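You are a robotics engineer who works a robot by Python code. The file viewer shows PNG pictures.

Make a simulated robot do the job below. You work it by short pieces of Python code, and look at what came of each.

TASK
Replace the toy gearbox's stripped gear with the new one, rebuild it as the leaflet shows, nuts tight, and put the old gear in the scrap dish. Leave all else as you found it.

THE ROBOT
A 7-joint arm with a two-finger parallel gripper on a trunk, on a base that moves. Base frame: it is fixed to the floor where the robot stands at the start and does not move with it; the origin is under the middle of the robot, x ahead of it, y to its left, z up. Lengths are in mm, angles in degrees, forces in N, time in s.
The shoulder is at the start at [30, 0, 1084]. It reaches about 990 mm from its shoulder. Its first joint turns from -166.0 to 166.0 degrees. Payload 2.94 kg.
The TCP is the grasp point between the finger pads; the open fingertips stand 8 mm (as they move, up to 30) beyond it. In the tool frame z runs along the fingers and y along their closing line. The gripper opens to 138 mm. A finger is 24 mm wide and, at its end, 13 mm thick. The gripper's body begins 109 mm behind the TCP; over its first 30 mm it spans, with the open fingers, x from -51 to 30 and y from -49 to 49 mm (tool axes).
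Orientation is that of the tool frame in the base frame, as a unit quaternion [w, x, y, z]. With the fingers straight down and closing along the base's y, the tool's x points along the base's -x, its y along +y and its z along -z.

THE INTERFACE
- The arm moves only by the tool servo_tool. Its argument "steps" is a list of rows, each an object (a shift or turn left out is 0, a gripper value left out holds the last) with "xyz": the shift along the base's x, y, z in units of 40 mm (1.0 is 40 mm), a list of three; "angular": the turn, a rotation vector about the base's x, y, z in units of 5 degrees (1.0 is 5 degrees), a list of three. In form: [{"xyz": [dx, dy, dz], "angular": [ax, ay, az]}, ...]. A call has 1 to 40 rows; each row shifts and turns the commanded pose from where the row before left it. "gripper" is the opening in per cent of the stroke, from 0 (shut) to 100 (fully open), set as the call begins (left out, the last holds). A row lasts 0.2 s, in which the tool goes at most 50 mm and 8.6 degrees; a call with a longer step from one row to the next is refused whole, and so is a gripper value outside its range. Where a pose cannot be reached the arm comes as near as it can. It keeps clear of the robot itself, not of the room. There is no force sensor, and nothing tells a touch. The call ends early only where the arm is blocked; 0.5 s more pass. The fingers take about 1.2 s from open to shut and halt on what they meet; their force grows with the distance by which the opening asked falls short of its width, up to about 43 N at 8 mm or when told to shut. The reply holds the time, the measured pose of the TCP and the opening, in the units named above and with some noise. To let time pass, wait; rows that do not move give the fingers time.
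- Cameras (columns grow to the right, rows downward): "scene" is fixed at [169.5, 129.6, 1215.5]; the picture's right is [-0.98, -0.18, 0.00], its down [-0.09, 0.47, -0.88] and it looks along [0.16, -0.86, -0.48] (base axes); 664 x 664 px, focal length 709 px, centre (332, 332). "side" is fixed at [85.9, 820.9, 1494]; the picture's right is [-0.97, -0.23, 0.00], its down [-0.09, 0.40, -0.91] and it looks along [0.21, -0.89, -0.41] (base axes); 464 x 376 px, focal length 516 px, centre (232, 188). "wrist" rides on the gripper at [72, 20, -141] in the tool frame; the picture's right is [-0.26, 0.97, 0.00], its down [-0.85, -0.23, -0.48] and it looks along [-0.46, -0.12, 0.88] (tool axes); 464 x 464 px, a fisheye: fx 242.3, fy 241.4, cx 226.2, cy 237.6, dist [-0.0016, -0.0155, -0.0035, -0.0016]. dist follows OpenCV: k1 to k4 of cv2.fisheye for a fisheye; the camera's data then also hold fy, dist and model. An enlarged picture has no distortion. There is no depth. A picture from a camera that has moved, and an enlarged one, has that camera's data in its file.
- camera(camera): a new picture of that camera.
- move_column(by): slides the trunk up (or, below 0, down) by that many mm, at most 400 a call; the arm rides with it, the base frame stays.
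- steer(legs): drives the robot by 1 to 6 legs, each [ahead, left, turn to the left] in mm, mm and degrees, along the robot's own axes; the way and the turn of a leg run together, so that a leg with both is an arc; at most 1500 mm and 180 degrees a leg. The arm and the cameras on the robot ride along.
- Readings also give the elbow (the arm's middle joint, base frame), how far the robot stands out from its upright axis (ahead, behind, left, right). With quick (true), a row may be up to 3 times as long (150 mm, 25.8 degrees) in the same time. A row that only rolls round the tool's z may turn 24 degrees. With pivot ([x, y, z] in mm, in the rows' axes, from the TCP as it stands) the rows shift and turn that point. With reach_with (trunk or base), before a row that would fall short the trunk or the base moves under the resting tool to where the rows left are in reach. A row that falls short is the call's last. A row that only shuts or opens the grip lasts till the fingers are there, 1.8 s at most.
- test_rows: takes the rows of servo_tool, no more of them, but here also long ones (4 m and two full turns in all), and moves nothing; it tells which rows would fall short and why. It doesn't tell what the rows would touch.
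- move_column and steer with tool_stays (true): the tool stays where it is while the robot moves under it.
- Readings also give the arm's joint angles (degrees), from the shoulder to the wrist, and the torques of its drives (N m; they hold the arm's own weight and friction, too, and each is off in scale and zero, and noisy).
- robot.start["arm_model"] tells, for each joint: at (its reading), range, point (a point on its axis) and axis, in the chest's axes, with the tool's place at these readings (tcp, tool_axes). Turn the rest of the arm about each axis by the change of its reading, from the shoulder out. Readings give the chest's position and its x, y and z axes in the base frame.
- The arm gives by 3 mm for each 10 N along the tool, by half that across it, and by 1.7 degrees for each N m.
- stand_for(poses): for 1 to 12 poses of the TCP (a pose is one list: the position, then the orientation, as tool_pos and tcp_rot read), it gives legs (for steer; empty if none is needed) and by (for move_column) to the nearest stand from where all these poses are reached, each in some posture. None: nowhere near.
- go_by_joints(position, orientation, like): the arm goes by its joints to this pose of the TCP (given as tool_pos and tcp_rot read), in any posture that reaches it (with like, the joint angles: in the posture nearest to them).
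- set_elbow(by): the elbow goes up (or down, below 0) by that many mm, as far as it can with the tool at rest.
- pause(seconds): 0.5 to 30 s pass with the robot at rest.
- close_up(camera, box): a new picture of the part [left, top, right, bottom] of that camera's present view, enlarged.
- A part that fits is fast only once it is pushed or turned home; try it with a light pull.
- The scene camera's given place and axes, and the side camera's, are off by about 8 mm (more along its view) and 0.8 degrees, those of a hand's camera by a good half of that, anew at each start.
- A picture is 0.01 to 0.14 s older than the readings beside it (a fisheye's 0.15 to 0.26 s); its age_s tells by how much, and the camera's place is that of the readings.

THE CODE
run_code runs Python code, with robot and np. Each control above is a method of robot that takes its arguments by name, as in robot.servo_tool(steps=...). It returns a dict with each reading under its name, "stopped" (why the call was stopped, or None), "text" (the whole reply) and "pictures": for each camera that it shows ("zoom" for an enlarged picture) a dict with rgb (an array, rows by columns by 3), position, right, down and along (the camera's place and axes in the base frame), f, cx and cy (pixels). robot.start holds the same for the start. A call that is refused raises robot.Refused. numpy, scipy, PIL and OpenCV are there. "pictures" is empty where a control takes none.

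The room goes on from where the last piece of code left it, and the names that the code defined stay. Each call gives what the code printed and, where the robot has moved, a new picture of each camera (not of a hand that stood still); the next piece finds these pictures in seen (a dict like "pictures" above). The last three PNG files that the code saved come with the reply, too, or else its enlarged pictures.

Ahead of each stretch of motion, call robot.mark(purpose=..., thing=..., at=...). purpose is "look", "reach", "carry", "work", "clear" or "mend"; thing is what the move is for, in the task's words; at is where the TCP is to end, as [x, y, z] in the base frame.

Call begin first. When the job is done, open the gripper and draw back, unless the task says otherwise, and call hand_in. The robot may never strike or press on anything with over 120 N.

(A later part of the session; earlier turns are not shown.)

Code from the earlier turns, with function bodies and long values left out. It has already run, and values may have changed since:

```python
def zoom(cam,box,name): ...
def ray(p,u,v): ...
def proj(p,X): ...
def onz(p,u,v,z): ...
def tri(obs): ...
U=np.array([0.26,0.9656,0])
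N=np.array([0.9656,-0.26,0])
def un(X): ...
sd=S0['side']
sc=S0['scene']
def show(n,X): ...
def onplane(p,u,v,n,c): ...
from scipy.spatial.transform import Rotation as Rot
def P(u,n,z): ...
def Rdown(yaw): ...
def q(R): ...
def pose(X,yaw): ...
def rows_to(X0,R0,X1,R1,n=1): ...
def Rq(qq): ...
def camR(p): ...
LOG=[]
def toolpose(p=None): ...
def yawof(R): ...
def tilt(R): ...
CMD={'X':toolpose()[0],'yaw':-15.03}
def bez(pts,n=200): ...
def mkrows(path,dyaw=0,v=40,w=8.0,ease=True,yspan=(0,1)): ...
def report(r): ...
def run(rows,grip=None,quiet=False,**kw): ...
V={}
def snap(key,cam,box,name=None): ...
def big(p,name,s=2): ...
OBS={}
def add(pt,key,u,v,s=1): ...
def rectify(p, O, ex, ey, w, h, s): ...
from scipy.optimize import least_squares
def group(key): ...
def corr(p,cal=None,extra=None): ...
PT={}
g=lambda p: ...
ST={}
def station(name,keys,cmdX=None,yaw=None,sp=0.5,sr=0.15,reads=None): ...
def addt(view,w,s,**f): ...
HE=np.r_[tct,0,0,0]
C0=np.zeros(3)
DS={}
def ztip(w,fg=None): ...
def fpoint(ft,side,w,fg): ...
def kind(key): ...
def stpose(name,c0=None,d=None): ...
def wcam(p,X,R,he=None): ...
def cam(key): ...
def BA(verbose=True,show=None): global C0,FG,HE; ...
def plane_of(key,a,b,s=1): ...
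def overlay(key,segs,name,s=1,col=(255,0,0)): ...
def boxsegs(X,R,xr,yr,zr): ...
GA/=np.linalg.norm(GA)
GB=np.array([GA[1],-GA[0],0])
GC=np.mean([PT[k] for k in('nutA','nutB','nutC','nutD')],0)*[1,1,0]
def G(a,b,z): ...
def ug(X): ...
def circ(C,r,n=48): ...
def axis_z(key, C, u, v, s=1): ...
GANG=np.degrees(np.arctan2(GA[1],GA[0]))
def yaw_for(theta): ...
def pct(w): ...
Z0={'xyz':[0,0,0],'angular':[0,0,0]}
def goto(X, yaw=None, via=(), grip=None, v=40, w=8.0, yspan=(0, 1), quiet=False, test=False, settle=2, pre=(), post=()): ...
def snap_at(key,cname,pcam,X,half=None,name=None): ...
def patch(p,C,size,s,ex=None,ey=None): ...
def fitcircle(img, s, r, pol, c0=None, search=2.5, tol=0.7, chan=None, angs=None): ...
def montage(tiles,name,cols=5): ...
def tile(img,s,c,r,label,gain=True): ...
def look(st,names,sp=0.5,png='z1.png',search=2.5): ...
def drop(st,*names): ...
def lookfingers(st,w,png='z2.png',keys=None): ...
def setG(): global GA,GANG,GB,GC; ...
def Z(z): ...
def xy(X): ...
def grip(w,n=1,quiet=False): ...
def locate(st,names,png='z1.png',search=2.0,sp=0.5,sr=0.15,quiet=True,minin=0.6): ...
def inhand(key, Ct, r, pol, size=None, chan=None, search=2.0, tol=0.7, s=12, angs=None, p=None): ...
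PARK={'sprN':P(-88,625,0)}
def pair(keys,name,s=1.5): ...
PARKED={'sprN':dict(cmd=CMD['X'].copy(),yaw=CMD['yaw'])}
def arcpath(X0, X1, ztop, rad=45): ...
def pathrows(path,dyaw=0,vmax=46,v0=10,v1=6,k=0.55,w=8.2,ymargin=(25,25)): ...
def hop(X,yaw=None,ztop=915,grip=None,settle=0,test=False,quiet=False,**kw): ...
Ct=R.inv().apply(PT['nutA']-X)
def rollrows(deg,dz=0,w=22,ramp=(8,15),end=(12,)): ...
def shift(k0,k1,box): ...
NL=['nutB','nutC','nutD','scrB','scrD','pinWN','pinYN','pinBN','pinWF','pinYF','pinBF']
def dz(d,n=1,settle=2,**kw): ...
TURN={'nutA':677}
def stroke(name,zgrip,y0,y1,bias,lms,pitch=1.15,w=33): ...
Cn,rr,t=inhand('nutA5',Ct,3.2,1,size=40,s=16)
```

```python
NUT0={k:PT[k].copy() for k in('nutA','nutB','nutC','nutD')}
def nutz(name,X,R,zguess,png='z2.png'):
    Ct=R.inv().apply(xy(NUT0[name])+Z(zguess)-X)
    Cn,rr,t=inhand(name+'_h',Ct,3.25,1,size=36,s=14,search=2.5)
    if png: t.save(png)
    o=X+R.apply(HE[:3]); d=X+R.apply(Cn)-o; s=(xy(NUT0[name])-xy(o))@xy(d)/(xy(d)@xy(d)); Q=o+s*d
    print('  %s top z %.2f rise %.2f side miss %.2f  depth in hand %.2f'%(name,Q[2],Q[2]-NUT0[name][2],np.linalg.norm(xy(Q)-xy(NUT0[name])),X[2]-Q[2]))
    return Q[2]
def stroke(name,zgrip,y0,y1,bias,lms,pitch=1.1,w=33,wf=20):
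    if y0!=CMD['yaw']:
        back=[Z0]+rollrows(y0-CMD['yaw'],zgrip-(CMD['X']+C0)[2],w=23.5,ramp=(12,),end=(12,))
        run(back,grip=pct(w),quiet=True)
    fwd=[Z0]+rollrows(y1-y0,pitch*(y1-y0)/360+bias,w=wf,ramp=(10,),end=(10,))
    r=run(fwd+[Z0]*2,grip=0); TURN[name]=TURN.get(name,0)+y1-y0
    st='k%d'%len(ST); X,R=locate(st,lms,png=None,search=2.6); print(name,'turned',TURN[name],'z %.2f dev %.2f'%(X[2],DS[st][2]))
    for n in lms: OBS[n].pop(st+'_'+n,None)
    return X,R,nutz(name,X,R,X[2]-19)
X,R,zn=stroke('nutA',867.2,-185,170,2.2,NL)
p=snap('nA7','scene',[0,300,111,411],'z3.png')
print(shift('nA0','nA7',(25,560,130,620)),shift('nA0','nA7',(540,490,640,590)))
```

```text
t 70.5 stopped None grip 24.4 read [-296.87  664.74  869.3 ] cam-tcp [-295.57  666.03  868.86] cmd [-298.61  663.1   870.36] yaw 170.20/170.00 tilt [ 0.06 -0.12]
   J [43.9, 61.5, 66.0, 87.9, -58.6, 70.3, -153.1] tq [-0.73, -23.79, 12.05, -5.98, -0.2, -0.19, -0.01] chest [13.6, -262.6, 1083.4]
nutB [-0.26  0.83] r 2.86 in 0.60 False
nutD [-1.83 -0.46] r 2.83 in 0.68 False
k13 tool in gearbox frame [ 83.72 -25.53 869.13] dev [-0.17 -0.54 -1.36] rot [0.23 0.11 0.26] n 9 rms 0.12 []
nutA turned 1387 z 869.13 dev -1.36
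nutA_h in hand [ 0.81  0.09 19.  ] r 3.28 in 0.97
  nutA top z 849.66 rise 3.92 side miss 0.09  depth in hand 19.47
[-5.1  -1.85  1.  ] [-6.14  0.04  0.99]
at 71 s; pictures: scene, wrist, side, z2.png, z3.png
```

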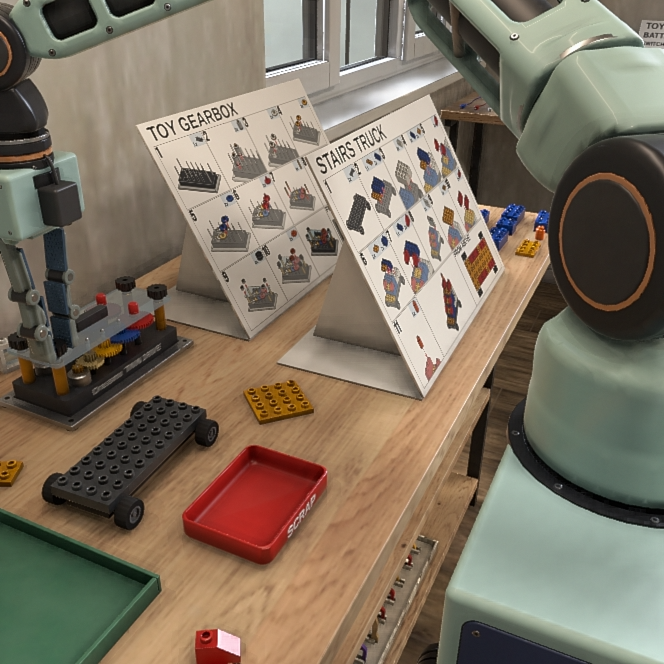

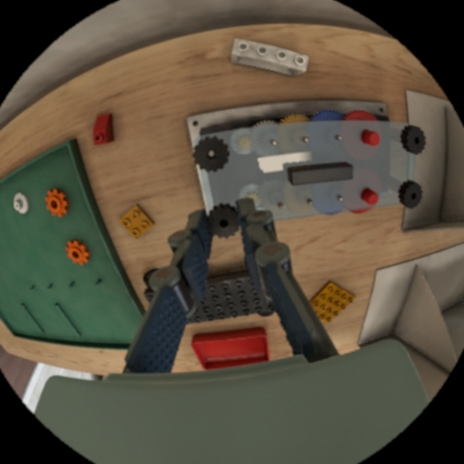

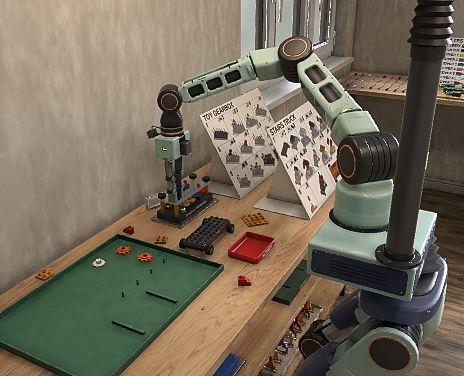

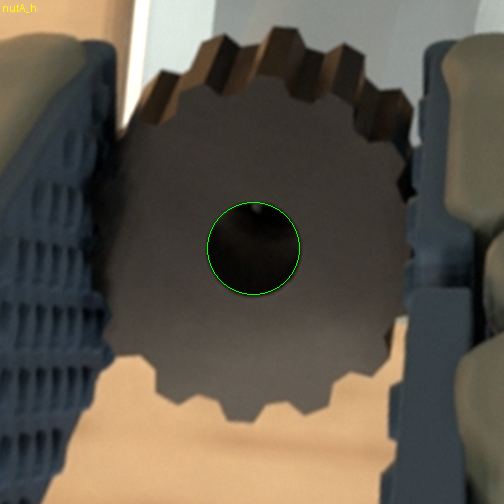

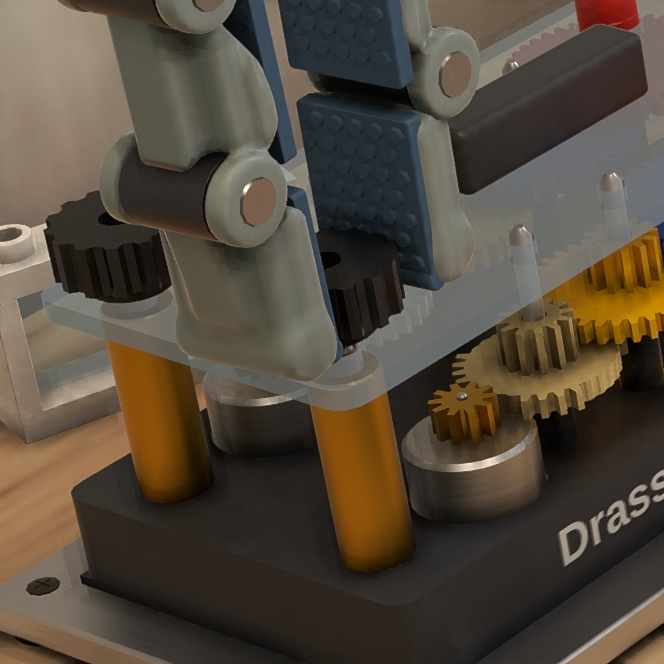

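```python
for s_ in [s for s in ST if s[0]=='k' or s=='s13']:
    for n in OBS: OBS[n].pop(s_+'_'+n,None)
    ST.pop(s_)
for s_ in('s9','s11','s12'): ST[s_]['sp']=1.0; ST[s_]['sr']=0.5
BA(verbose=False,show=['nutA','nutB','nutC','nutD','sprN','sprF','new','top1','top4']); setG()
GB_LM=[k for k in PT if k[:3] in('nut','spr','pin','mot','scr')]
GL={k:ug(PT[k]) for k in GB_LM}
for k in GB_LM: print(k,GL[k])
GREF=dict(GC=GC.copy(),GA=GA.copy(),GB=GB.copy())
def screw_scene(p,C):
    img=patch(corr(p),C,14,10,U,N); c,rr,inl=fitcircle(img,10,2.75,1,search=3,tol=.9); return C+U*c[0]+N*c[1],inl,tile(img,10,c,rr,'')
REF={}; tl=[]
for n,k in(('scrA','z2'),('scrB','sA'),('scrC','sB')):
    REF[n],inl,t=screw_scene(V[k],PT[n]); tl.append(t); print(n,un(REF[n]-PT[n]),inl)
PT0={k:PT[k].copy() for k in GB_LM}
def track(png=None,update=True):
    global GA,GB,GC,GANG
    A=[];B=[];tl=[]
    for n in REF:
        p=snap_at('tr','scene',corr(sc),PT[n]); Xn,inl,t=screw_scene(p,PT[n]); tl.append(t)
        if inl>0.45: A.append(PT0[n]); B.append(PT0[n]+Xn-REF[n])
        else: print('no',n,inl)
    A=np.array(A);B=np.array(B); c=GREF['GC']
    def res(x):
        e=Rot.from_euler('z',x[2],degrees=True).apply(A-c)+c+[x[0],x[1],0]-B
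        return np.r_[e@sc['right']/0.06,e@np.cross([0,0,1],sc['right'])/0.15]
    s=least_squares(res,np.zeros(3)); x=s.x; Rz=Rot.from_euler('z',x[2],degrees=True)
    if update:
        GC=c+[x[0],x[1],0]; GA=Rz.apply(GREF['GA']); GB=Rz.apply(GREF['GB']); GANG=np.degrees(np.arctan2(GA[1],GA[0]))
        for k in GL: PT[k]=G(*GL[k])
        for k in NUT0: NUT0[k]=G(*GL[k])
    print('gearbox shift u,n',un(np.r_[x[:2],0])[:2],'turn %.2f'%x[2],'res',np.round(s.fun,1))
    if png: montage(tl,png)
    return tl
montage(tl+track(),'z1.png',3)
```

```text
cost 88.0 385 he [  71.81   21.91 -137.93   -0.06   -0.31    0.21] +- [0.27 0.16 0.4  0.07 0.06 0.04]
scene [ 5.21 -2.03  3.41  0.38  0.37 -0.49] side [-6.56  0.98 -3.11 -0.23 -0.14  0.14] c0 [ 1.17  1.59 -0.17] 
fg [ 13.04  14.84  13.86 -76.48 -36.25  11.62   0.33  66.31  34.39] [0.21 0.1  0.1  0.37 0.37 0.18 0.21 1.34 0.66] ztip [np.float64(27.1), np.float64(28.6), np.float64(29.7), np.float64(30.0), np.float64(29.2), np.float64(25.8)]
s0 [-0.57  1.29  0.67] [-0.03 -0.04  0.01]
s1 [1.53 0.06 0.8 ] [ 0.47  0.02 -0.07]
s3 [-0.55 -0.09  0.7 ] [-0.11  0.    0.1 ]
s4 [ 0.39  0.29 -0.03] [0.07 0.05 0.08]
s5 [-0.16 -0.02 -0.65] [0.08 0.08 0.1 ]
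s6 [ 0.73 -0.25  0.13] [ 0.02 -0.12  0.12]
s7 [ 0.13 -0.31  0.19] [-0.07  0.02 -0.05]
s8 [-0.58  0.46 -0.16] [-0.02 -0.03 -0.12]
s9 [-0.01 -0.36 -0.01] [ 0.17 -0.23  0.26]
s11 [ 0.01 -0.37 -0.63] [ 0.1   0.12 -0.63]
s12 [-0.    0.23 -0.76] [0.01 0.   0.12]
nutC [-465.32  663.29  845.22] [0.3  0.3  0.45]
nutD [-465.73  713.25  845.21] [0.28 0.29 0.45]
sprN [-420.45  663.62  844.39] [0.27 0.25 0.47]
sprF [-420.86  713.59  844.46] [0.26 0.25 0.48]
nutA [-297.43  664.6   845.27] [0.25 0.23 0.44]
nutB [-297.84  714.61  845.23] [0.25 0.23 0.44]
new [-12.81 717.1  775.76] [0.35 0.36 0.73]
top1 [-97.57 572.31 776.69] [0.4  0.33 0.58]
top4 [ 67.23 573.47 776.64] [0.49 0.6  0.6 ]
nutC [-83.94 -24.98 845.22]
nutD [-83.95  24.98 845.21]
sprN [-39.07 -25.01 844.39]
sprF [-39.08  24.96 844.46]
pinBN [-12.13 -25.06 833.88]
pinYN [ 14.87 -25.08 833.91]
pinBF [-12.09  24.94 833.96]
scrC [-99.81 -47.73 768.26]
nutA [ 83.95 -25.01 845.27]
nutB [ 83.94  25.01 845.23]
pinWN [ 38.9  -25.07 833.91]
pinYF [ 14.86  24.92 833.9 ]
pinWF [ 38.9   24.93 833.93]
scrA [100.06 -47.45 768.26]
motN [ 59.06 -25.14 808.18]
motF [ 59.01  24.94 808.06]
scrB [100.05  47.41 768.37]
scrD [-99.74  47.31 768.29]
scrA [-0.12  0.01  0.  ] 0.8472222222222222
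scrB [-0.03  0.27  0.  ] 0.9722222222222222
scrC [ 0.51 -0.2   0.  ] 0.75
gearbox shift u,n [0.31 0.69] turn -0.38 res [ 0.4 -0.5  0.  -0.3  0.3 -0. ]
at 71 s; pictures: z1.png
```

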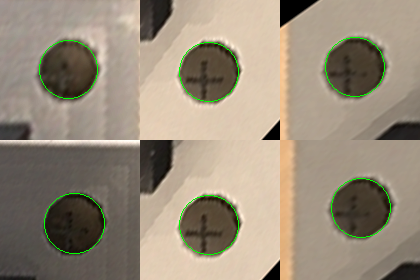

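```python
ZF=PT['new'][2]-13
def addshift(rows,d):
    d=np.array(d,float); a=np.array([abs(r['angular'][2]) for r in rows]); 
    return [{'xyz':(np.array(r['xyz'])+d*x/a.sum()/40).tolist(),'angular':r['angular']} for r,x in zip(rows,a)]
def windback(name,zgrip,y0,w=33,off=np.zeros(3)):
    d=xy(NUT0[name])+off+Z(zgrip)-C0-CMD['X']
    return run([Z0]+addshift(rollrows(y0-CMD['yaw'],0,w=23.5,ramp=(12,),end=(12,)),d),grip=pct(w),quiet=True)
def up(d,n): return [{'xyz':[0,0,d/40/n],'angular':[0,0,0]}]*n
def check(name,lms,png='z2.png'):
    st='k'; X,R=locate(st,lms,png=None,search=2.6); print(name,'turned',TURN[name],'= %.2f turns; z %.2f dev %.2f'%(TURN[name]/360,X[2],DS[st][2]))
    for n in lms: OBS[n].pop(st+'_'+n,None)
    zn=nutz(name,X,R,X[2]-19,png); return X,R,zn
def stroke(name,y0,y1,pull,lms,wf=20,chk=True):
    if y0!=CMD['yaw']: windback(name,NUT0[name][2]+TURN.get(name,0)/360+18.6,y0)
    fwd=[Z0]+rollrows(y1-y0,(y1-y0)/360,w=wf,ramp=(10,),end=(10,))
    if pull: fwd+=up(pull,2)
    r=run(fwd+[Z0]*(2 if chk else 0),grip=0,quiet=not chk); TURN[name]=TURN.get(name,0)+y1-y0
    if chk:
        track(); return check(name,lms)
X,R,zn=stroke('nutA',-185,170,2.2,NL)
```

```text
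t 80.4 stopped None grip 24.4 read [-297.2   665.45  872.  ] cam-tcp [-297.88  668.64  872.78] cmd [-298.13  664.26  871.08] yaw 170.10/170.00 tilt [ 0.13 -0.14]
   J [44.1, 62.0, 66.9, 87.5, -59.3, 71.0, -152.8] tq [-0.93, -19.39, 9.39, -4.12, 0.04, -0.19, 0.01] chest [13.5, -261.1, 1084.2]
gearbox shift u,n [0.31 0.7 ] turn -0.39 res [ 0.6 -0.7  0.1 -0.2  0.3 -0.1]
nutB [-0.55 -0.39] r 2.82 in 0.62 False
nutD [ 1.64 -1.45] r 2.67 in 0.71 False
k tool in gearbox frame [ 83.94 -23.91 872.65] dev [-0.01  1.12  1.74] rot [ 0.08 -0.08  0.21] n 9 rms 0.12 []
nutA turned 1742 = 4.84 turns; z 872.65 dev 1.74
nutA_h in hand [-0.57  0.09 19.  ] r 3.28 in 0.85
  nutA top z 852.54 rise 7.27 side miss 0.10  depth in hand 20.11
at 80 s; pictures: scene, wrist, side, z2.png
```

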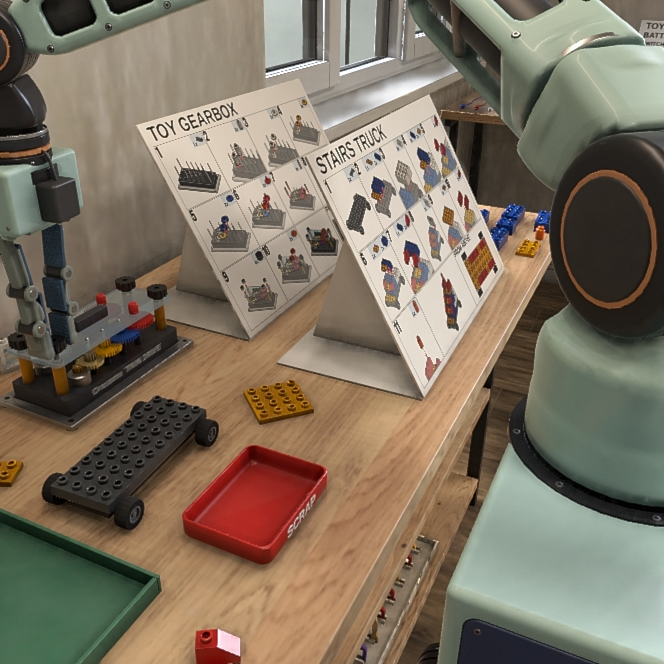

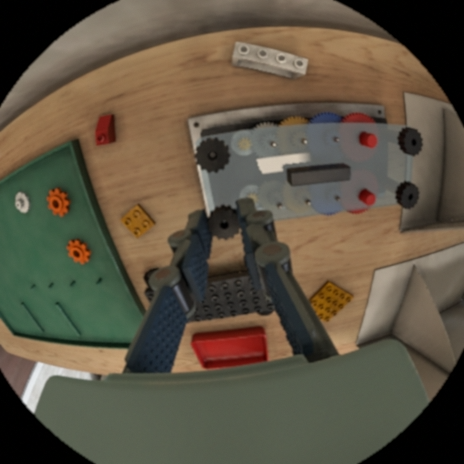

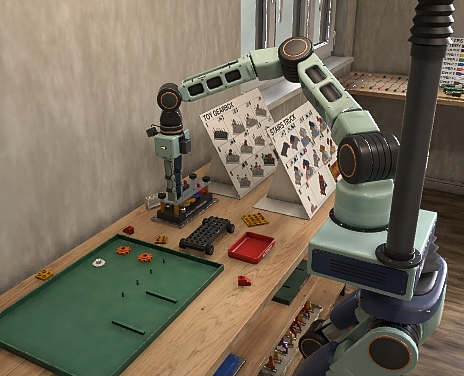

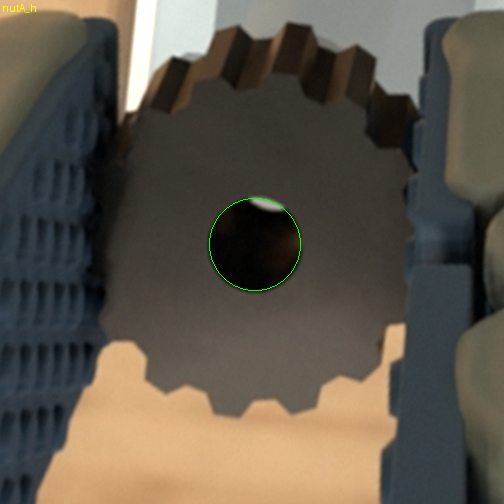

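```python
PARK.update(nutA=P(-45,520,0),nutB=P(-45,465,0),nutC=P(-97,520,0),nutD=P(-97,465,0))
def pathrows(path,dyaw=0,vmax=46,v0=10,v1=6,k=0.55,w=8.2,ymargin=(25,25)):
    path=np.array(path,float); s=np.r_[0,np.cumsum(np.linalg.norm(np.diff(path,axis=0),axis=1))]; L=s[-1]
    ss=np.linspace(0,L,600); v=np.minimum(vmax,np.minimum(v0+k*ss,v1+k*(L-ss)))
    a,b=min(ymargin[0],L*.3),L-min(ymargin[1],L*.3)
    if abs(dyaw)>1e-6: v=np.where((ss>=a)&(ss<=b),np.minimum(v,(b-a)/abs(dyaw)*w*.97),v)
    t=np.r_[0,np.cumsum(np.diff(ss)/v[:-1])]; n=int(np.ceil(t[-1]))
    while True:
        sk=np.interp(np.linspace(0,t[-1],n+1),t,ss); gk=np.clip((sk-a)/(b-a),0,1)*dyaw
        if np.max(np.abs(np.diff(gk)))<=w+.3: break
        n+=1
    Xs=np.stack([np.interp(sk,s,path[:,i]) for i in range(3)],1)
    return [{'xyz':((Xs[i+1]-Xs[i])/40).tolist(),'angular':[0,0,float((gk[i+1]-gk[i])/5)]} for i in range(n)]
robot.mark(purpose='carry',thing='first nut',at=(PARK['nutA']+Z(796)).tolist())
try:
    r=hop(PARK['nutA']+Z(ZF+33.4),-15,ztop=912,v0=4,v1=4,w=15,settle=1)
except robot.Refused as e: print('refused',e)
```

```text
refused row 4 steps farther than a row can; nothing moved
at 80 s; pictures: scene, wrist, side
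```

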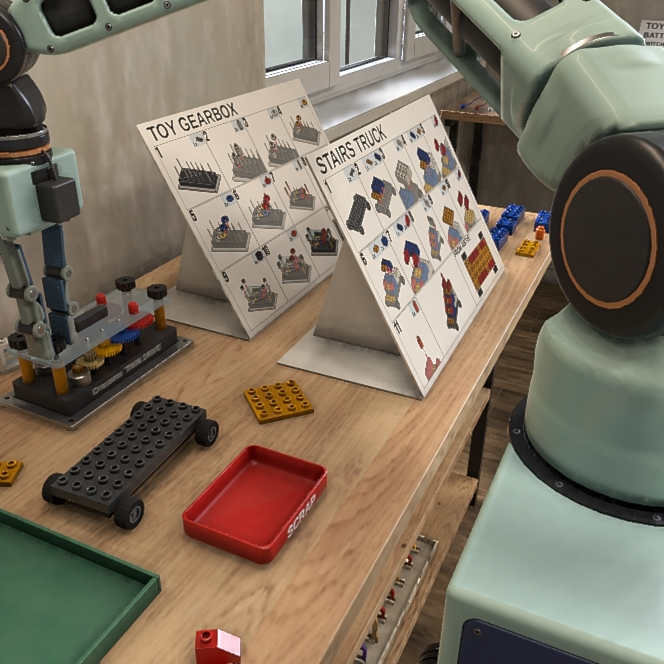

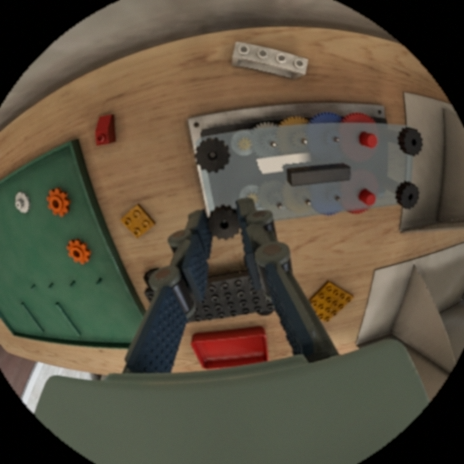

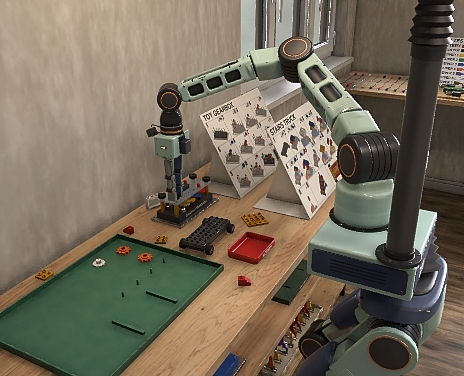

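```python
r=hop(PARK['nutA']+Z(ZF+33.4),-15,ztop=912,v0=4,v1=4,settle=1)
Cn,rr,t=inhand('nutA_p',[-0.5,0,18.8],3.25,1,size=36,s=14); t.save('z1.png')
snap_at('tmp','side',corr(sd),PARK['nutA']+Z(775),name='z2.png')
snap_at('tmp','scene',corr(sc),PARK['nutA']+Z(775),name='z3.png')
```

```text
t 86.6 stopped None grip 24.4 read [-45.4  520.61 797.6 ] cam-tcp [-47.69 518.58 798.56] cmd [-46.17 518.4  796.33] yaw -14.81/-15.00 tilt [-0.24  0.27]
   J [-4.3, 40.7, 27.2, 111.2, -30.5, 35.5, 51.1] tq [-0.62, -17.06, 3.93, -4.63, 0.0, -0.17, -0.01] chest [13.5, -261.1, 1083.7]
nutA_p in hand [-0.51  0.1  18.8 ] r 3.33 in 0.83
at 87 s; pictures: scene, wrist, side, z1.png, z2.png, z3.png
```

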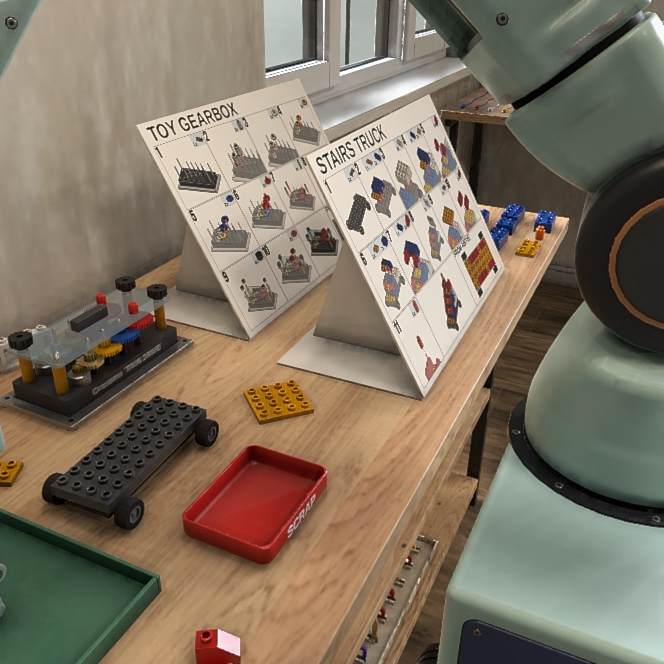

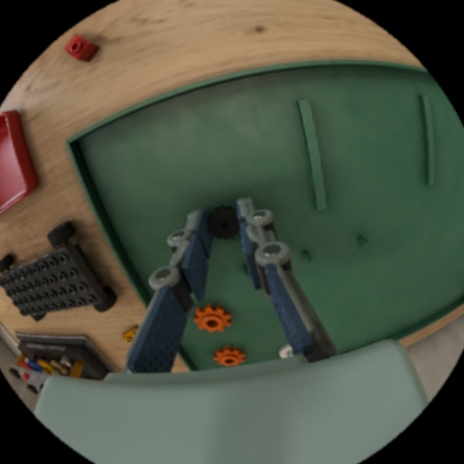

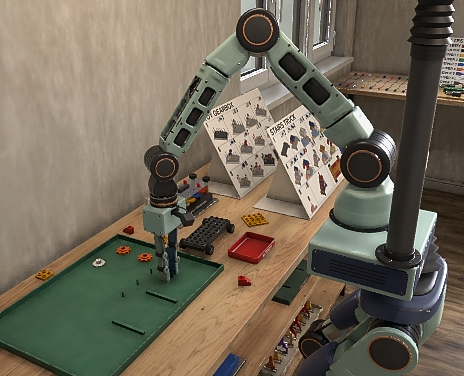

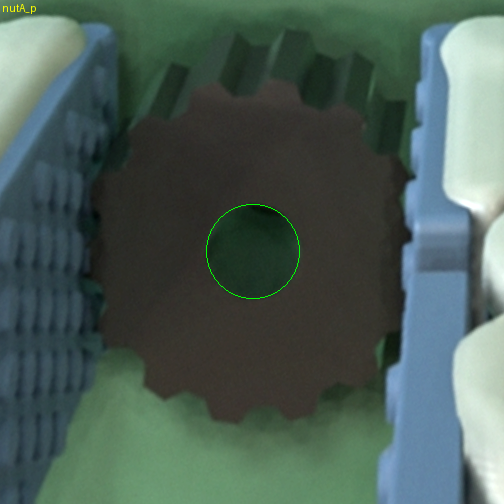

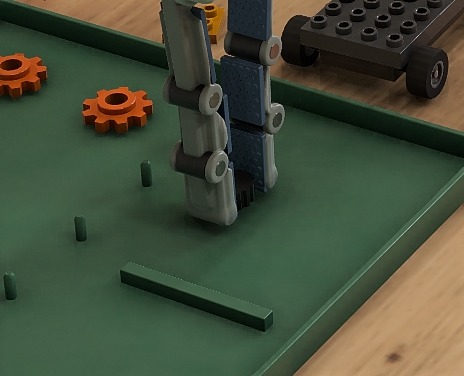

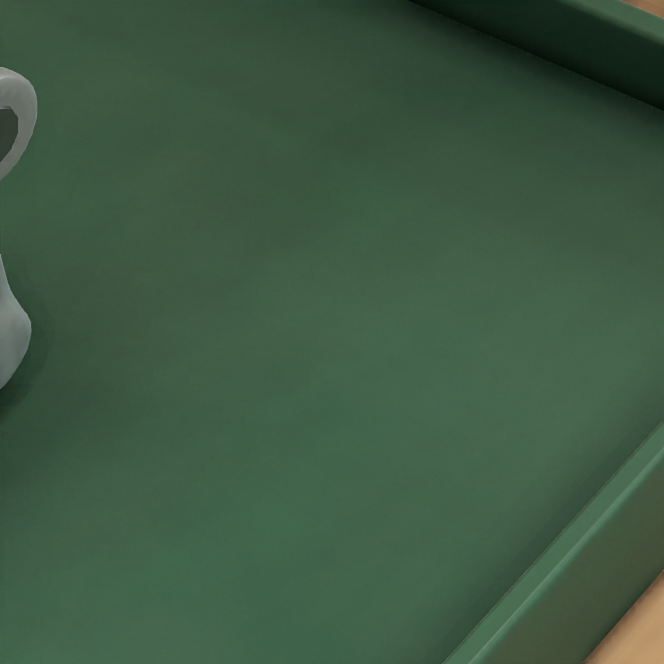

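```python
robot.mark(purpose='clear',thing='first nut',at=(CMD['X']+C0).tolist())
r=grip(33,3)
PARKED['nutA']=dict(cmd=CMD['X'].copy(),yaw=CMD['yaw'])
Cn,rr,t=inhand('nutA_p2',[-0.5,0,18.8],3.25,1,size=36,s=14); t.save('z2.png'); PARKED['nutA']['C']=Cn
X,R=locate('t1',['top3','top4','top1','top2','scrA','scrB'],png='z1.png',quiet=False,search=2.5)
print(un(X))
```

```text
t 87.6 stopped None grip 33.1 read [-45.35 520.8  797.3 ] cam-tcp [-47.66 518.66 798.26] cmd [-46.17 518.4  796.33] yaw -14.80/-15.00 tilt [-0.24  0.27]
   J [-4.3, 40.7, 27.2, 111.2, -30.5, 35.5, 51.1] tq [-0.47, -17.95, 4.04, -4.42, 0.14, -0.13, -0.03] chest [13.5, -261.1, 1083.7]
nutA_p2 in hand [-0.09  0.17 18.8 ] r 3.31 in 0.99
top3 [ 0.85 -1.43] r 1.58 in 0.89 True
top4 [ 0.56 -2.46] r 1.61 in 0.81 True
top1 [-0.85 -2.24] r 1.67 in 0.58 False
top2 [ 1.26 -1.4 ] r 1.54 in 0.64 True
scrA [ 0.08 -1.78] r 2.88 in 0.71 True
scrB [-0.25 -1.77] r 2.69 in 0.39 False
t1 tool in gearbox frame [ 332.32 -173.47  796.55] dev [-1.42  1.11  0.39] rot [-0.05  0.23  0.25] n 4 rms 1.72 [('top4', [-0.2, 4.7])]
[-46.44 521.08 796.55]
at 88 s; pictures: scene, wrist, side, z2.png, z1.png
```

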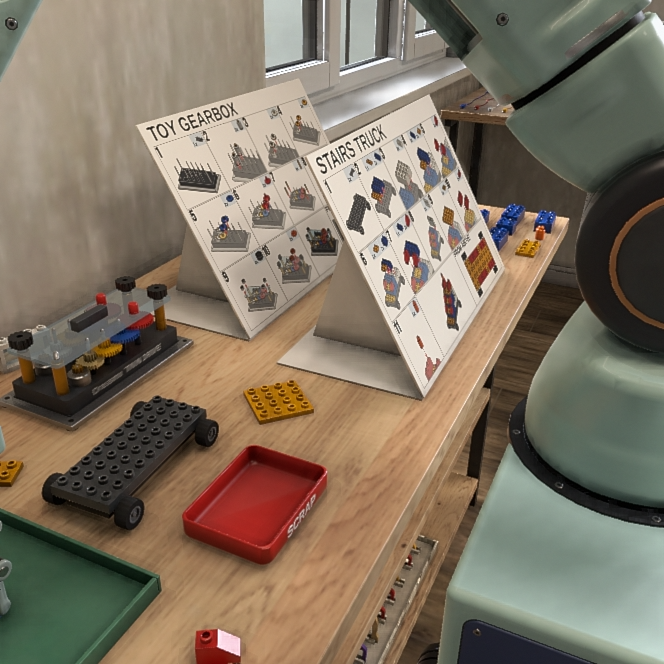

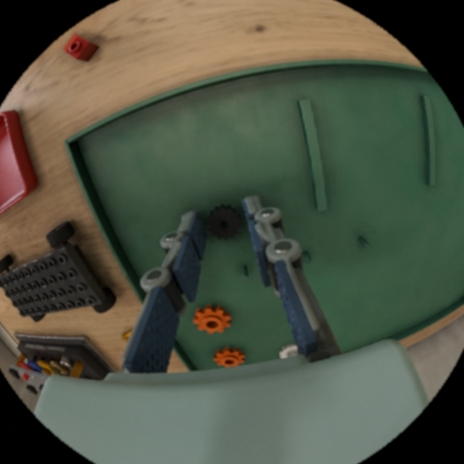

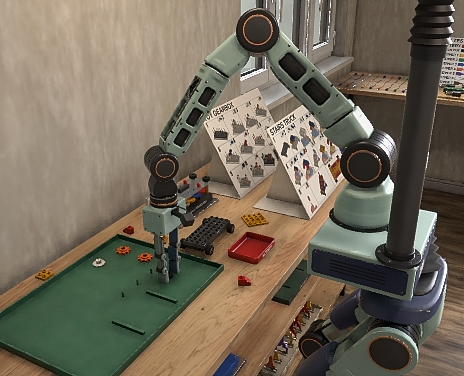

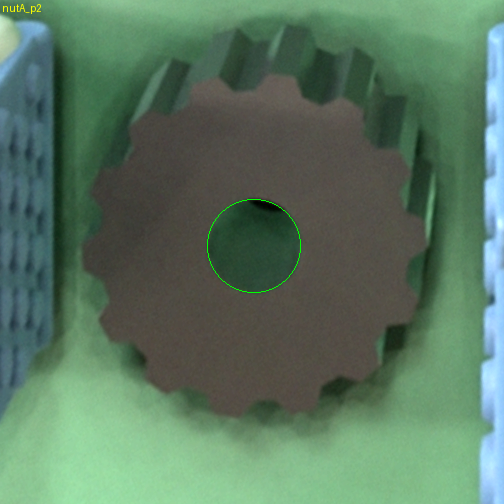

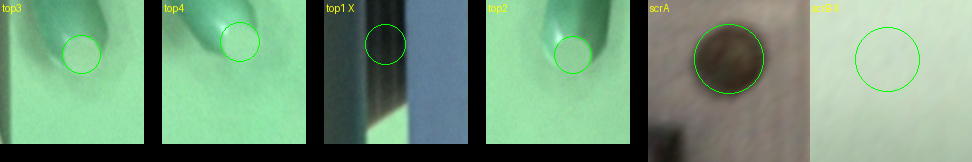

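```python
for k in('sprN','sprF'): PARKED[k]['X']=PARKED[k]['cmd']+C0
PARKED['nutA']['X']=P(-46.4,521.1,797.5)
for n in OBS: OBS[n].pop('t1_'+n,None)
C0=C0+GB*0.8+Z(0.9)
DEV=[]
def where(lms,png=None,learn=0.0,search=2.4):
    X,R=locate('k',lms,png=png,search=search)
    for n in lms: OBS.get(n,{}).pop('k_'+n,None)
    global C0
    d=DS['k'][:3].copy(); DEV.append((LOG[-1][0],CMD['yaw'],un(C0+d)))
    C0=C0+learn*d; DS['k'][:3]-=learn*d
    return X,R
nB=xy(NUT0['nutB'])
robot.mark(purpose='reach',thing='second nut',at=(nB+Z(863.9)).tolist())
r=hop(nB+Z(863.9),-185,ztop=912,settle=2)
NL=['nutC','nutD','scrA','scrB','scrD','pinWN','pinYN','pinBN','pinWF','pinYF','pinBF']
X,R=where(NL,'z1.png')
TURN['nutB']=0; nutz('nutB',X,R,845.2)
```

```text
t 93.3 stopped None grip 32.8 read [-299.68  714.69  865.  ] cam-tcp [-298.94  717.62  865.3 ] cmd [-298.86  713.49  863.17] yaw 175.63/-185.00 tilt [ 0. -0.]
   J [0.3, 49.0, -7.5, 73.4, 6.7, 58.2, 160.6] tq [-0.46, -23.11, -0.23, -6.88, 0.07, -0.16, -0.03] chest [13.4, -262.7, 1083.3]
pinWN [-2.88  2.08] r 0.96 in 0.44 False
k tool in gearbox frame [ 82.78  25.37 864.72] dev [-1.16  0.37  0.82] rot [0.44 0.03 0.58] n 10 rms 0.28 []
nutB_h in hand [-0.09 -1.13 19.52] r 3.32 in 0.75
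  nutB top z 845.38 rise 0.15 side miss 0.07  depth in hand 19.34
at 93 s; pictures: scene, wrist, side, z1.png, z2.png
```

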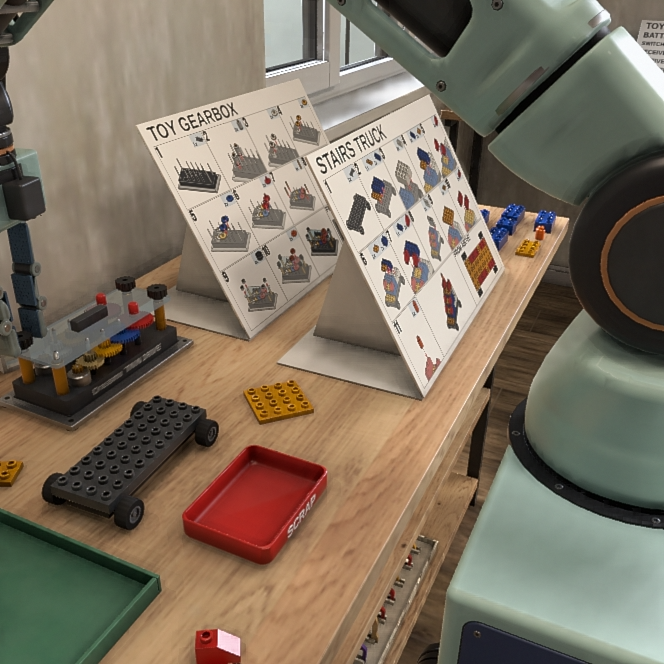

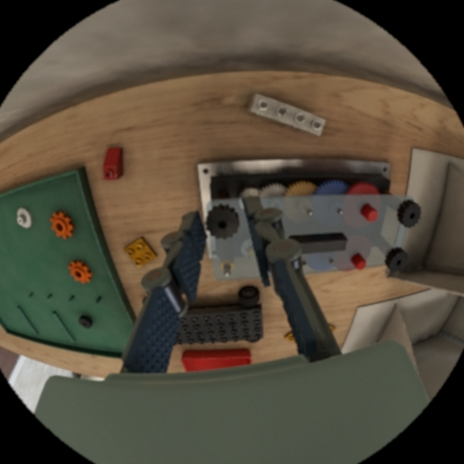

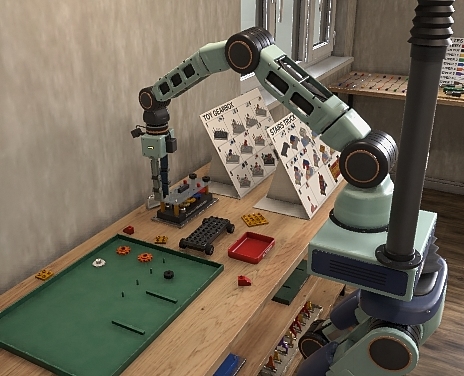

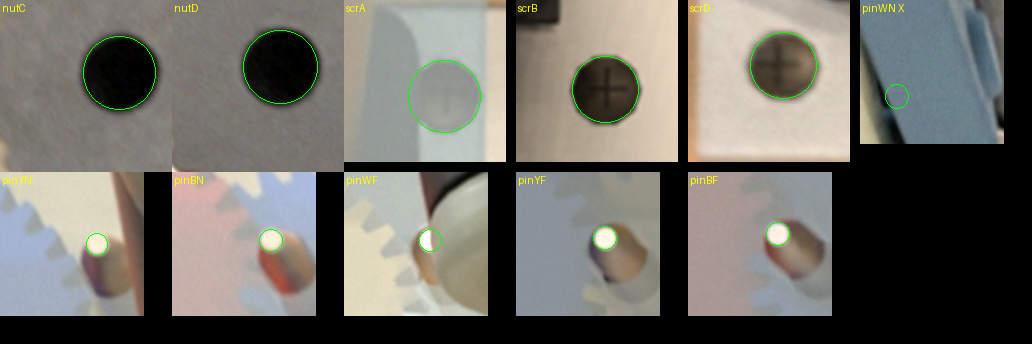

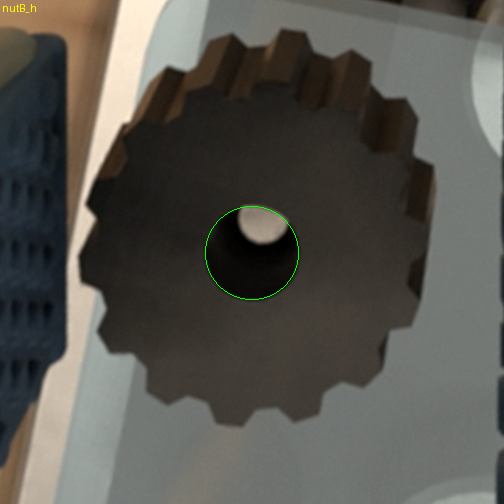

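```python
C0=C0+DS['k'][:3]; DS['k'][:3]=0
def windback(name,zgrip,y0,w=33):
    d=xy(NUT0[name])+Z(zgrip)-C0-CMD['X']
    return run([Z0]+addshift(rollrows(y0-CMD['yaw'],0,w=23.5,ramp=(12,),end=(12,)),d)+[Z0]*2,grip=pct(w),quiet=False)
def closeturn(name,zgrip,dyaw,extra=(),wf=20,dzr=None,quiet=True,g=0):
    d=xy(NUT0[name])+Z(zgrip)-C0-CMD['X']
    pre=[{'xyz':(d/40).tolist(),'angular':[0,0,0]},Z0,Z0] if np.linalg.norm(d)>0.35 else [Z0]
    r=run(pre+rollrows(dyaw,dyaw/360 if dzr is None else dzr,w=wf,ramp=(10,),end=(10,))+list(extra),grip=g,quiet=quiet)
    TURN[name]+=dyaw; return r
def zg(name): return NUT0[name][2]+TURN[name]/360+18.6
def unscrew(name,y0,y1,lms,pull=0):
    if y0 is not None:
        windback(name,zg(name),y0); track(); X,R=where(lms,learn=1); nutz(name,X,R,X[2]-18.6,png=None)
    ex=(up(pull,2)+[Z0]*2) if pull else ()
    closeturn(name,zg(name),y1-CMD['yaw'],ex,quiet=not pull)
    print(name,'turns %.2f'%(TURN[name]/360))
    if pull:
        track(); X,R=where(lms); return nutz(name,X,R,X[2]-18.6)
robot.mark(purpose='work',thing='second nut',at=(nB+Z(868)).tolist())
NL=['nutC','nutD','scrB','scrD','pinYN','pinBN','pinYF','pinBF']
print(robot.test_rows(steps=rollrows(365,1,w=20))['text'])
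unscrew('nutB',None,180,NL)
unscrew('nutB',-188,180,NL)
```

```text
every row is in reach
nutB turns 1.01
t 102.9 stopped None grip 33.1 read [-296.84  713.72  864.2 ] cam-tcp [-297.79  716.38  864.67] cmd [-297.7   713.14  863.3 ] yaw 172.11/-188.00 tilt [ 0.13 -0.36]
   J [-0.7, 48.7, -8.7, 74.3, 7.6, 57.4, 163.7] tq [-0.7, -22.82, 0.14, -6.87, -0.06, -0.17, -0.07] chest [12.8, -262.2, 1083.5]
gearbox shift u,n [0.31 0.7 ] turn -0.39 res [ 0.7 -0.8  0.1 -0.2  0.3 -0.1]
k tool in gearbox frame [ 83.97  24.49 865.08] dev [ 0.03 -0.51  0.23] rot [0.31 0.06 0.38] n 8 rms 0.11 []
nutB_h in hand [ 0.65  0.26 18.6 ] r 3.29 in 0.78
  nutB top z 846.31 rise 1.07 side miss 0.11  depth in hand 18.77
nutB turns 2.04
at 108 s; pictures: scene, wrist, side, 432_zoom.png, 433_zoom.png, 434_zoom.png
```

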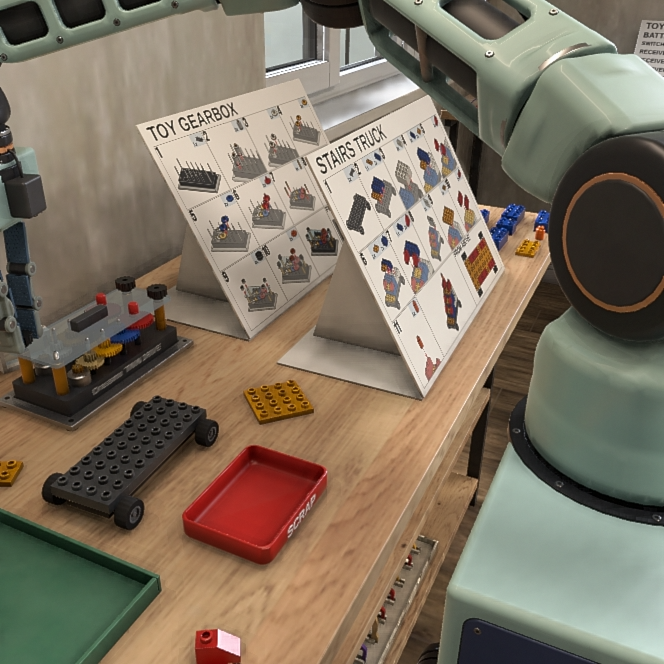

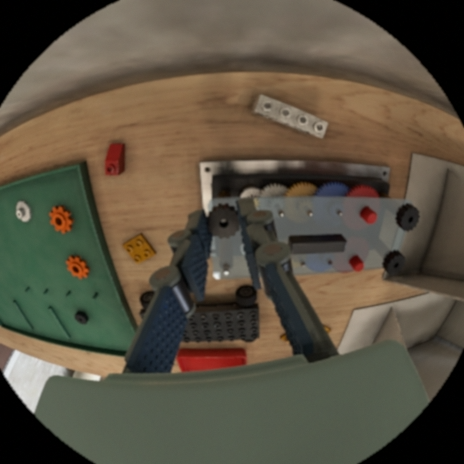

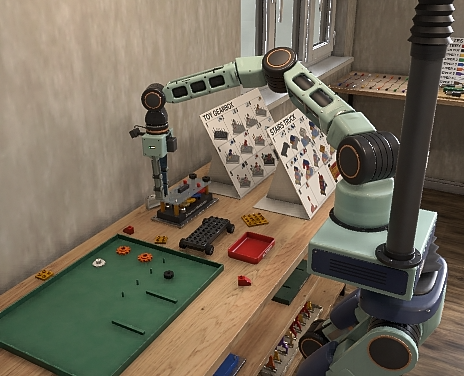

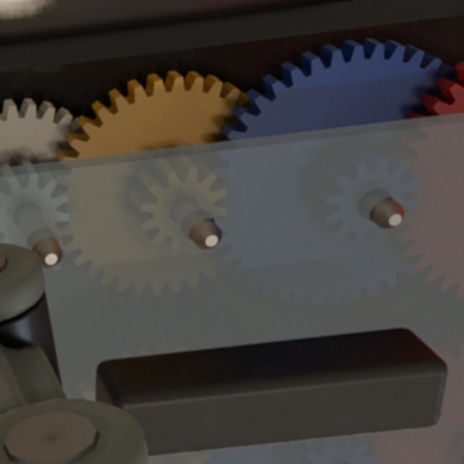

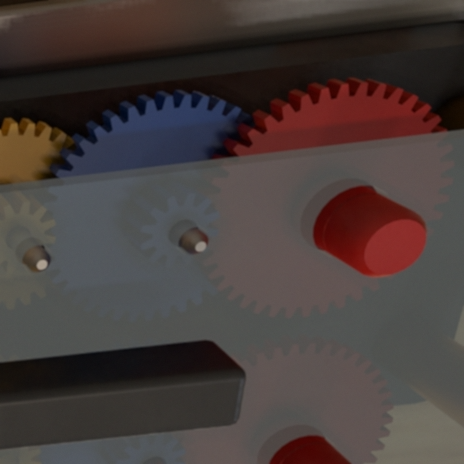

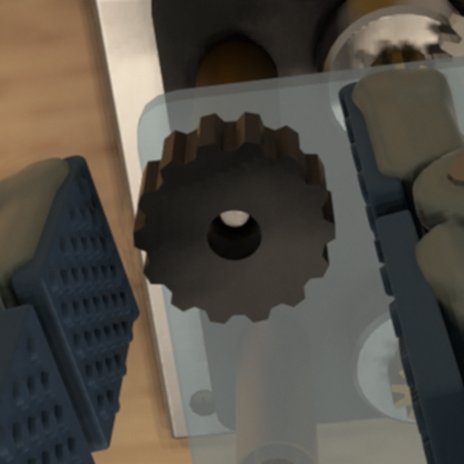

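```python
unscrew('nutB',-188,180,NL)
zn=unscrew('nutB',-188,180,NL,pull=2.0)
```

```text
t 112.7 stopped None grip 33.3 read [-298.83  714.77  866.7 ] cam-tcp [-298.21  716.77  867.31] cmd [-297.74  713.65  864.1 ] yaw 172.31/-188.00 tilt [ 0.2  -0.11]
   J [0.1, 48.6, -7.5, 74.0, 6.7, 57.8, 164.0] tq [-0.76, -23.5, 0.11, -6.84, 0.03, -0.27, -0.12] chest [13.3, -261.7, 1083.2]
gearbox shift u,n [0.33 0.72] turn -0.38 res [ 0.6 -0.7  0.1 -0.3  0.3  0. ]
k tool in gearbox frame [ 83.97  25.04 867.38] dev [0.05 0.04 1.51] rot [0.13 0.07 1.09] n 8 rms 0.17 []
nutB_h in hand [ 0.66  0.37 18.6 ] r 3.27 in 0.82
  nutB top z 847.26 rise 2.02 side miss 0.12  depth in hand 20.12
nutB turns 3.06
t 122.1 stopped None grip 32.9 read [-298.72  714.43  867.2 ] cam-tcp [-298.17  716.55  867.76] cmd [-297.77  713.62  863.6 ] yaw 172.13/-188.00 tilt [ 0.12 -0.2 ]
   J [0.2, 48.5, -7.3, 73.9, 6.3, 57.9, 164.4] tq [-0.8, -22.81, -0.07, -6.97, -0.03, -0.2, -0.12] chest [13.3, -261.7, 1082.8]
gearbox shift u,n [0.33 0.73] turn -0.38 res [ 0.5 -0.6  0.1 -0.2  0.2 -0.1]
k tool in gearbox frame [ 83.79  25.09 867.27] dev [-0.15  0.08  0.38] rot [0.32 0.02 0.41] n 8 rms 0.19 []
nutB_h in hand [ 0.14  0.03 18.6 ] r 3.29 in 0.85
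  nutB top z 848.38 rise 3.15 side miss 0.14  depth in hand 18.89
t 128.0 stopped None grip 24.0 read [-296.69  715.03  869.3 ] cam-tcp [-297.91  716.22  870.67] cmd [-297.61  713.54  866.25] yaw -179.79/180.00 tilt [0.3  0.08]
   J [37.0, 65.5, 64.0, 73.9, -58.0, 74.3, -168.7] tq [-0.56, -21.76, 9.11, -3.86, 0.14, -0.19, 0.0] chest [13.2, -262.3, 1082.8]
nutB turns 4.08
gearbox shift u,n [0.34 0.71] turn -0.39 res [ 0.6 -0.7  0.1 -0.2  0.3 -0.1]
k tool in gearbox frame [ 83.85  25.26 870.22] dev [-0.08  0.26  0.3 ] rot [0.06 0.14 0.27] n 8 rms 0.14 []
nutB_h in hand [ 0.35  0.11 18.6 ] r 3.27 in 0.92
  nutB top z 850.36 rise 5.13 side miss 0.04  depth in hand 19.86
at 128 s; pictures: scene, wrist, side, z2.png
```

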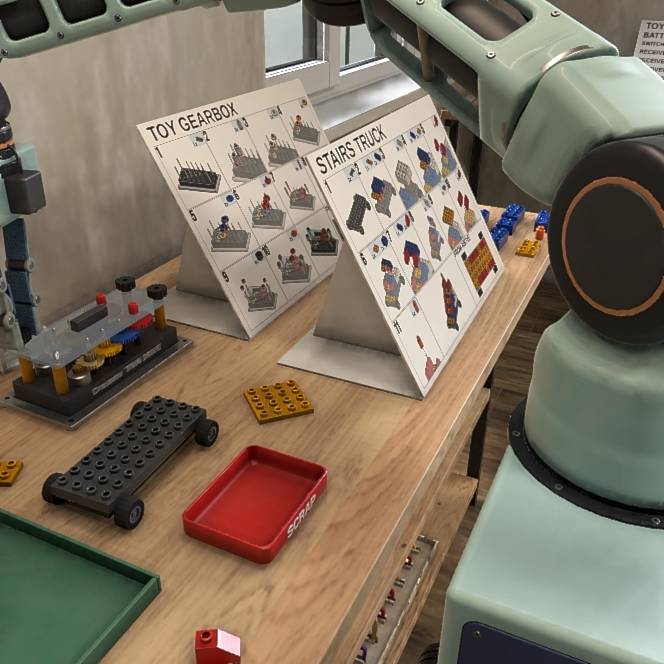

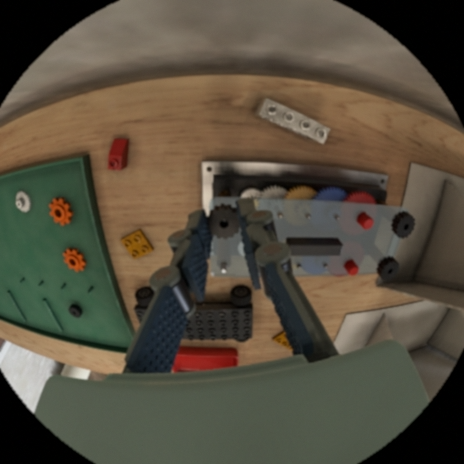

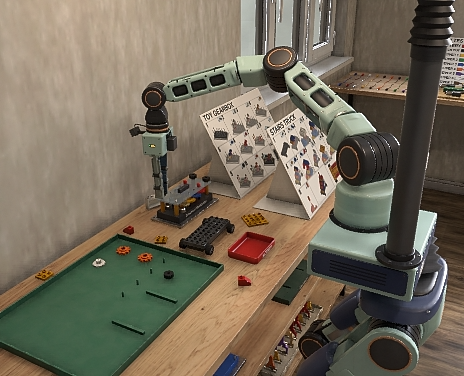

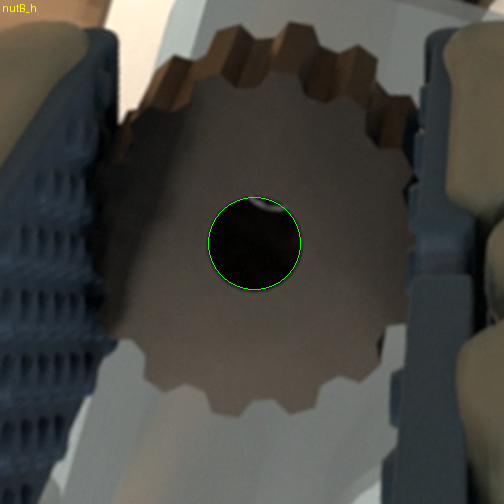

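```python
robot.mark(purpose='carry',thing='second nut',at=(PARK['nutB']+Z(796)).tolist())
r=dz(2.0,2)
track(); X,R=where(NL); zn=nutz('nutB',X,R,X[2]-18.6)
```

```text
t 128.9 stopped None grip 24.0 read [-297.72  714.27  872.7 ] cam-tcp [-297.47  716.38  872.33] cmd [-297.61  713.54  868.25] yaw -179.80/180.00 tilt [0.24 0.06]
   J [37.1, 65.3, 64.0, 73.9, -57.8, 74.4, -168.7] tq [-0.47, -21.5, 9.19, -3.97, 0.09, -0.15, -0.04] chest [13.3, -262.3, 1082.8]
gearbox shift u,n [0.34 0.71] turn -0.38 res [ 0.4 -0.5  0.1 -0.2  0.2  0. ]
k tool in gearbox frame [ 84.    25.07 872.53] dev [0.06 0.05 0.61] rot [0.05 0.14 0.22] n 8 rms 0.17 []
nutB_h in hand [ 0.35  0.11 18.6 ] r 3.26 in 0.86
  nutB top z 853.08 rise 7.84 side miss 0.11  depth in hand 19.45
at 129 s; pictures: scene, wrist, side, z2.png
```

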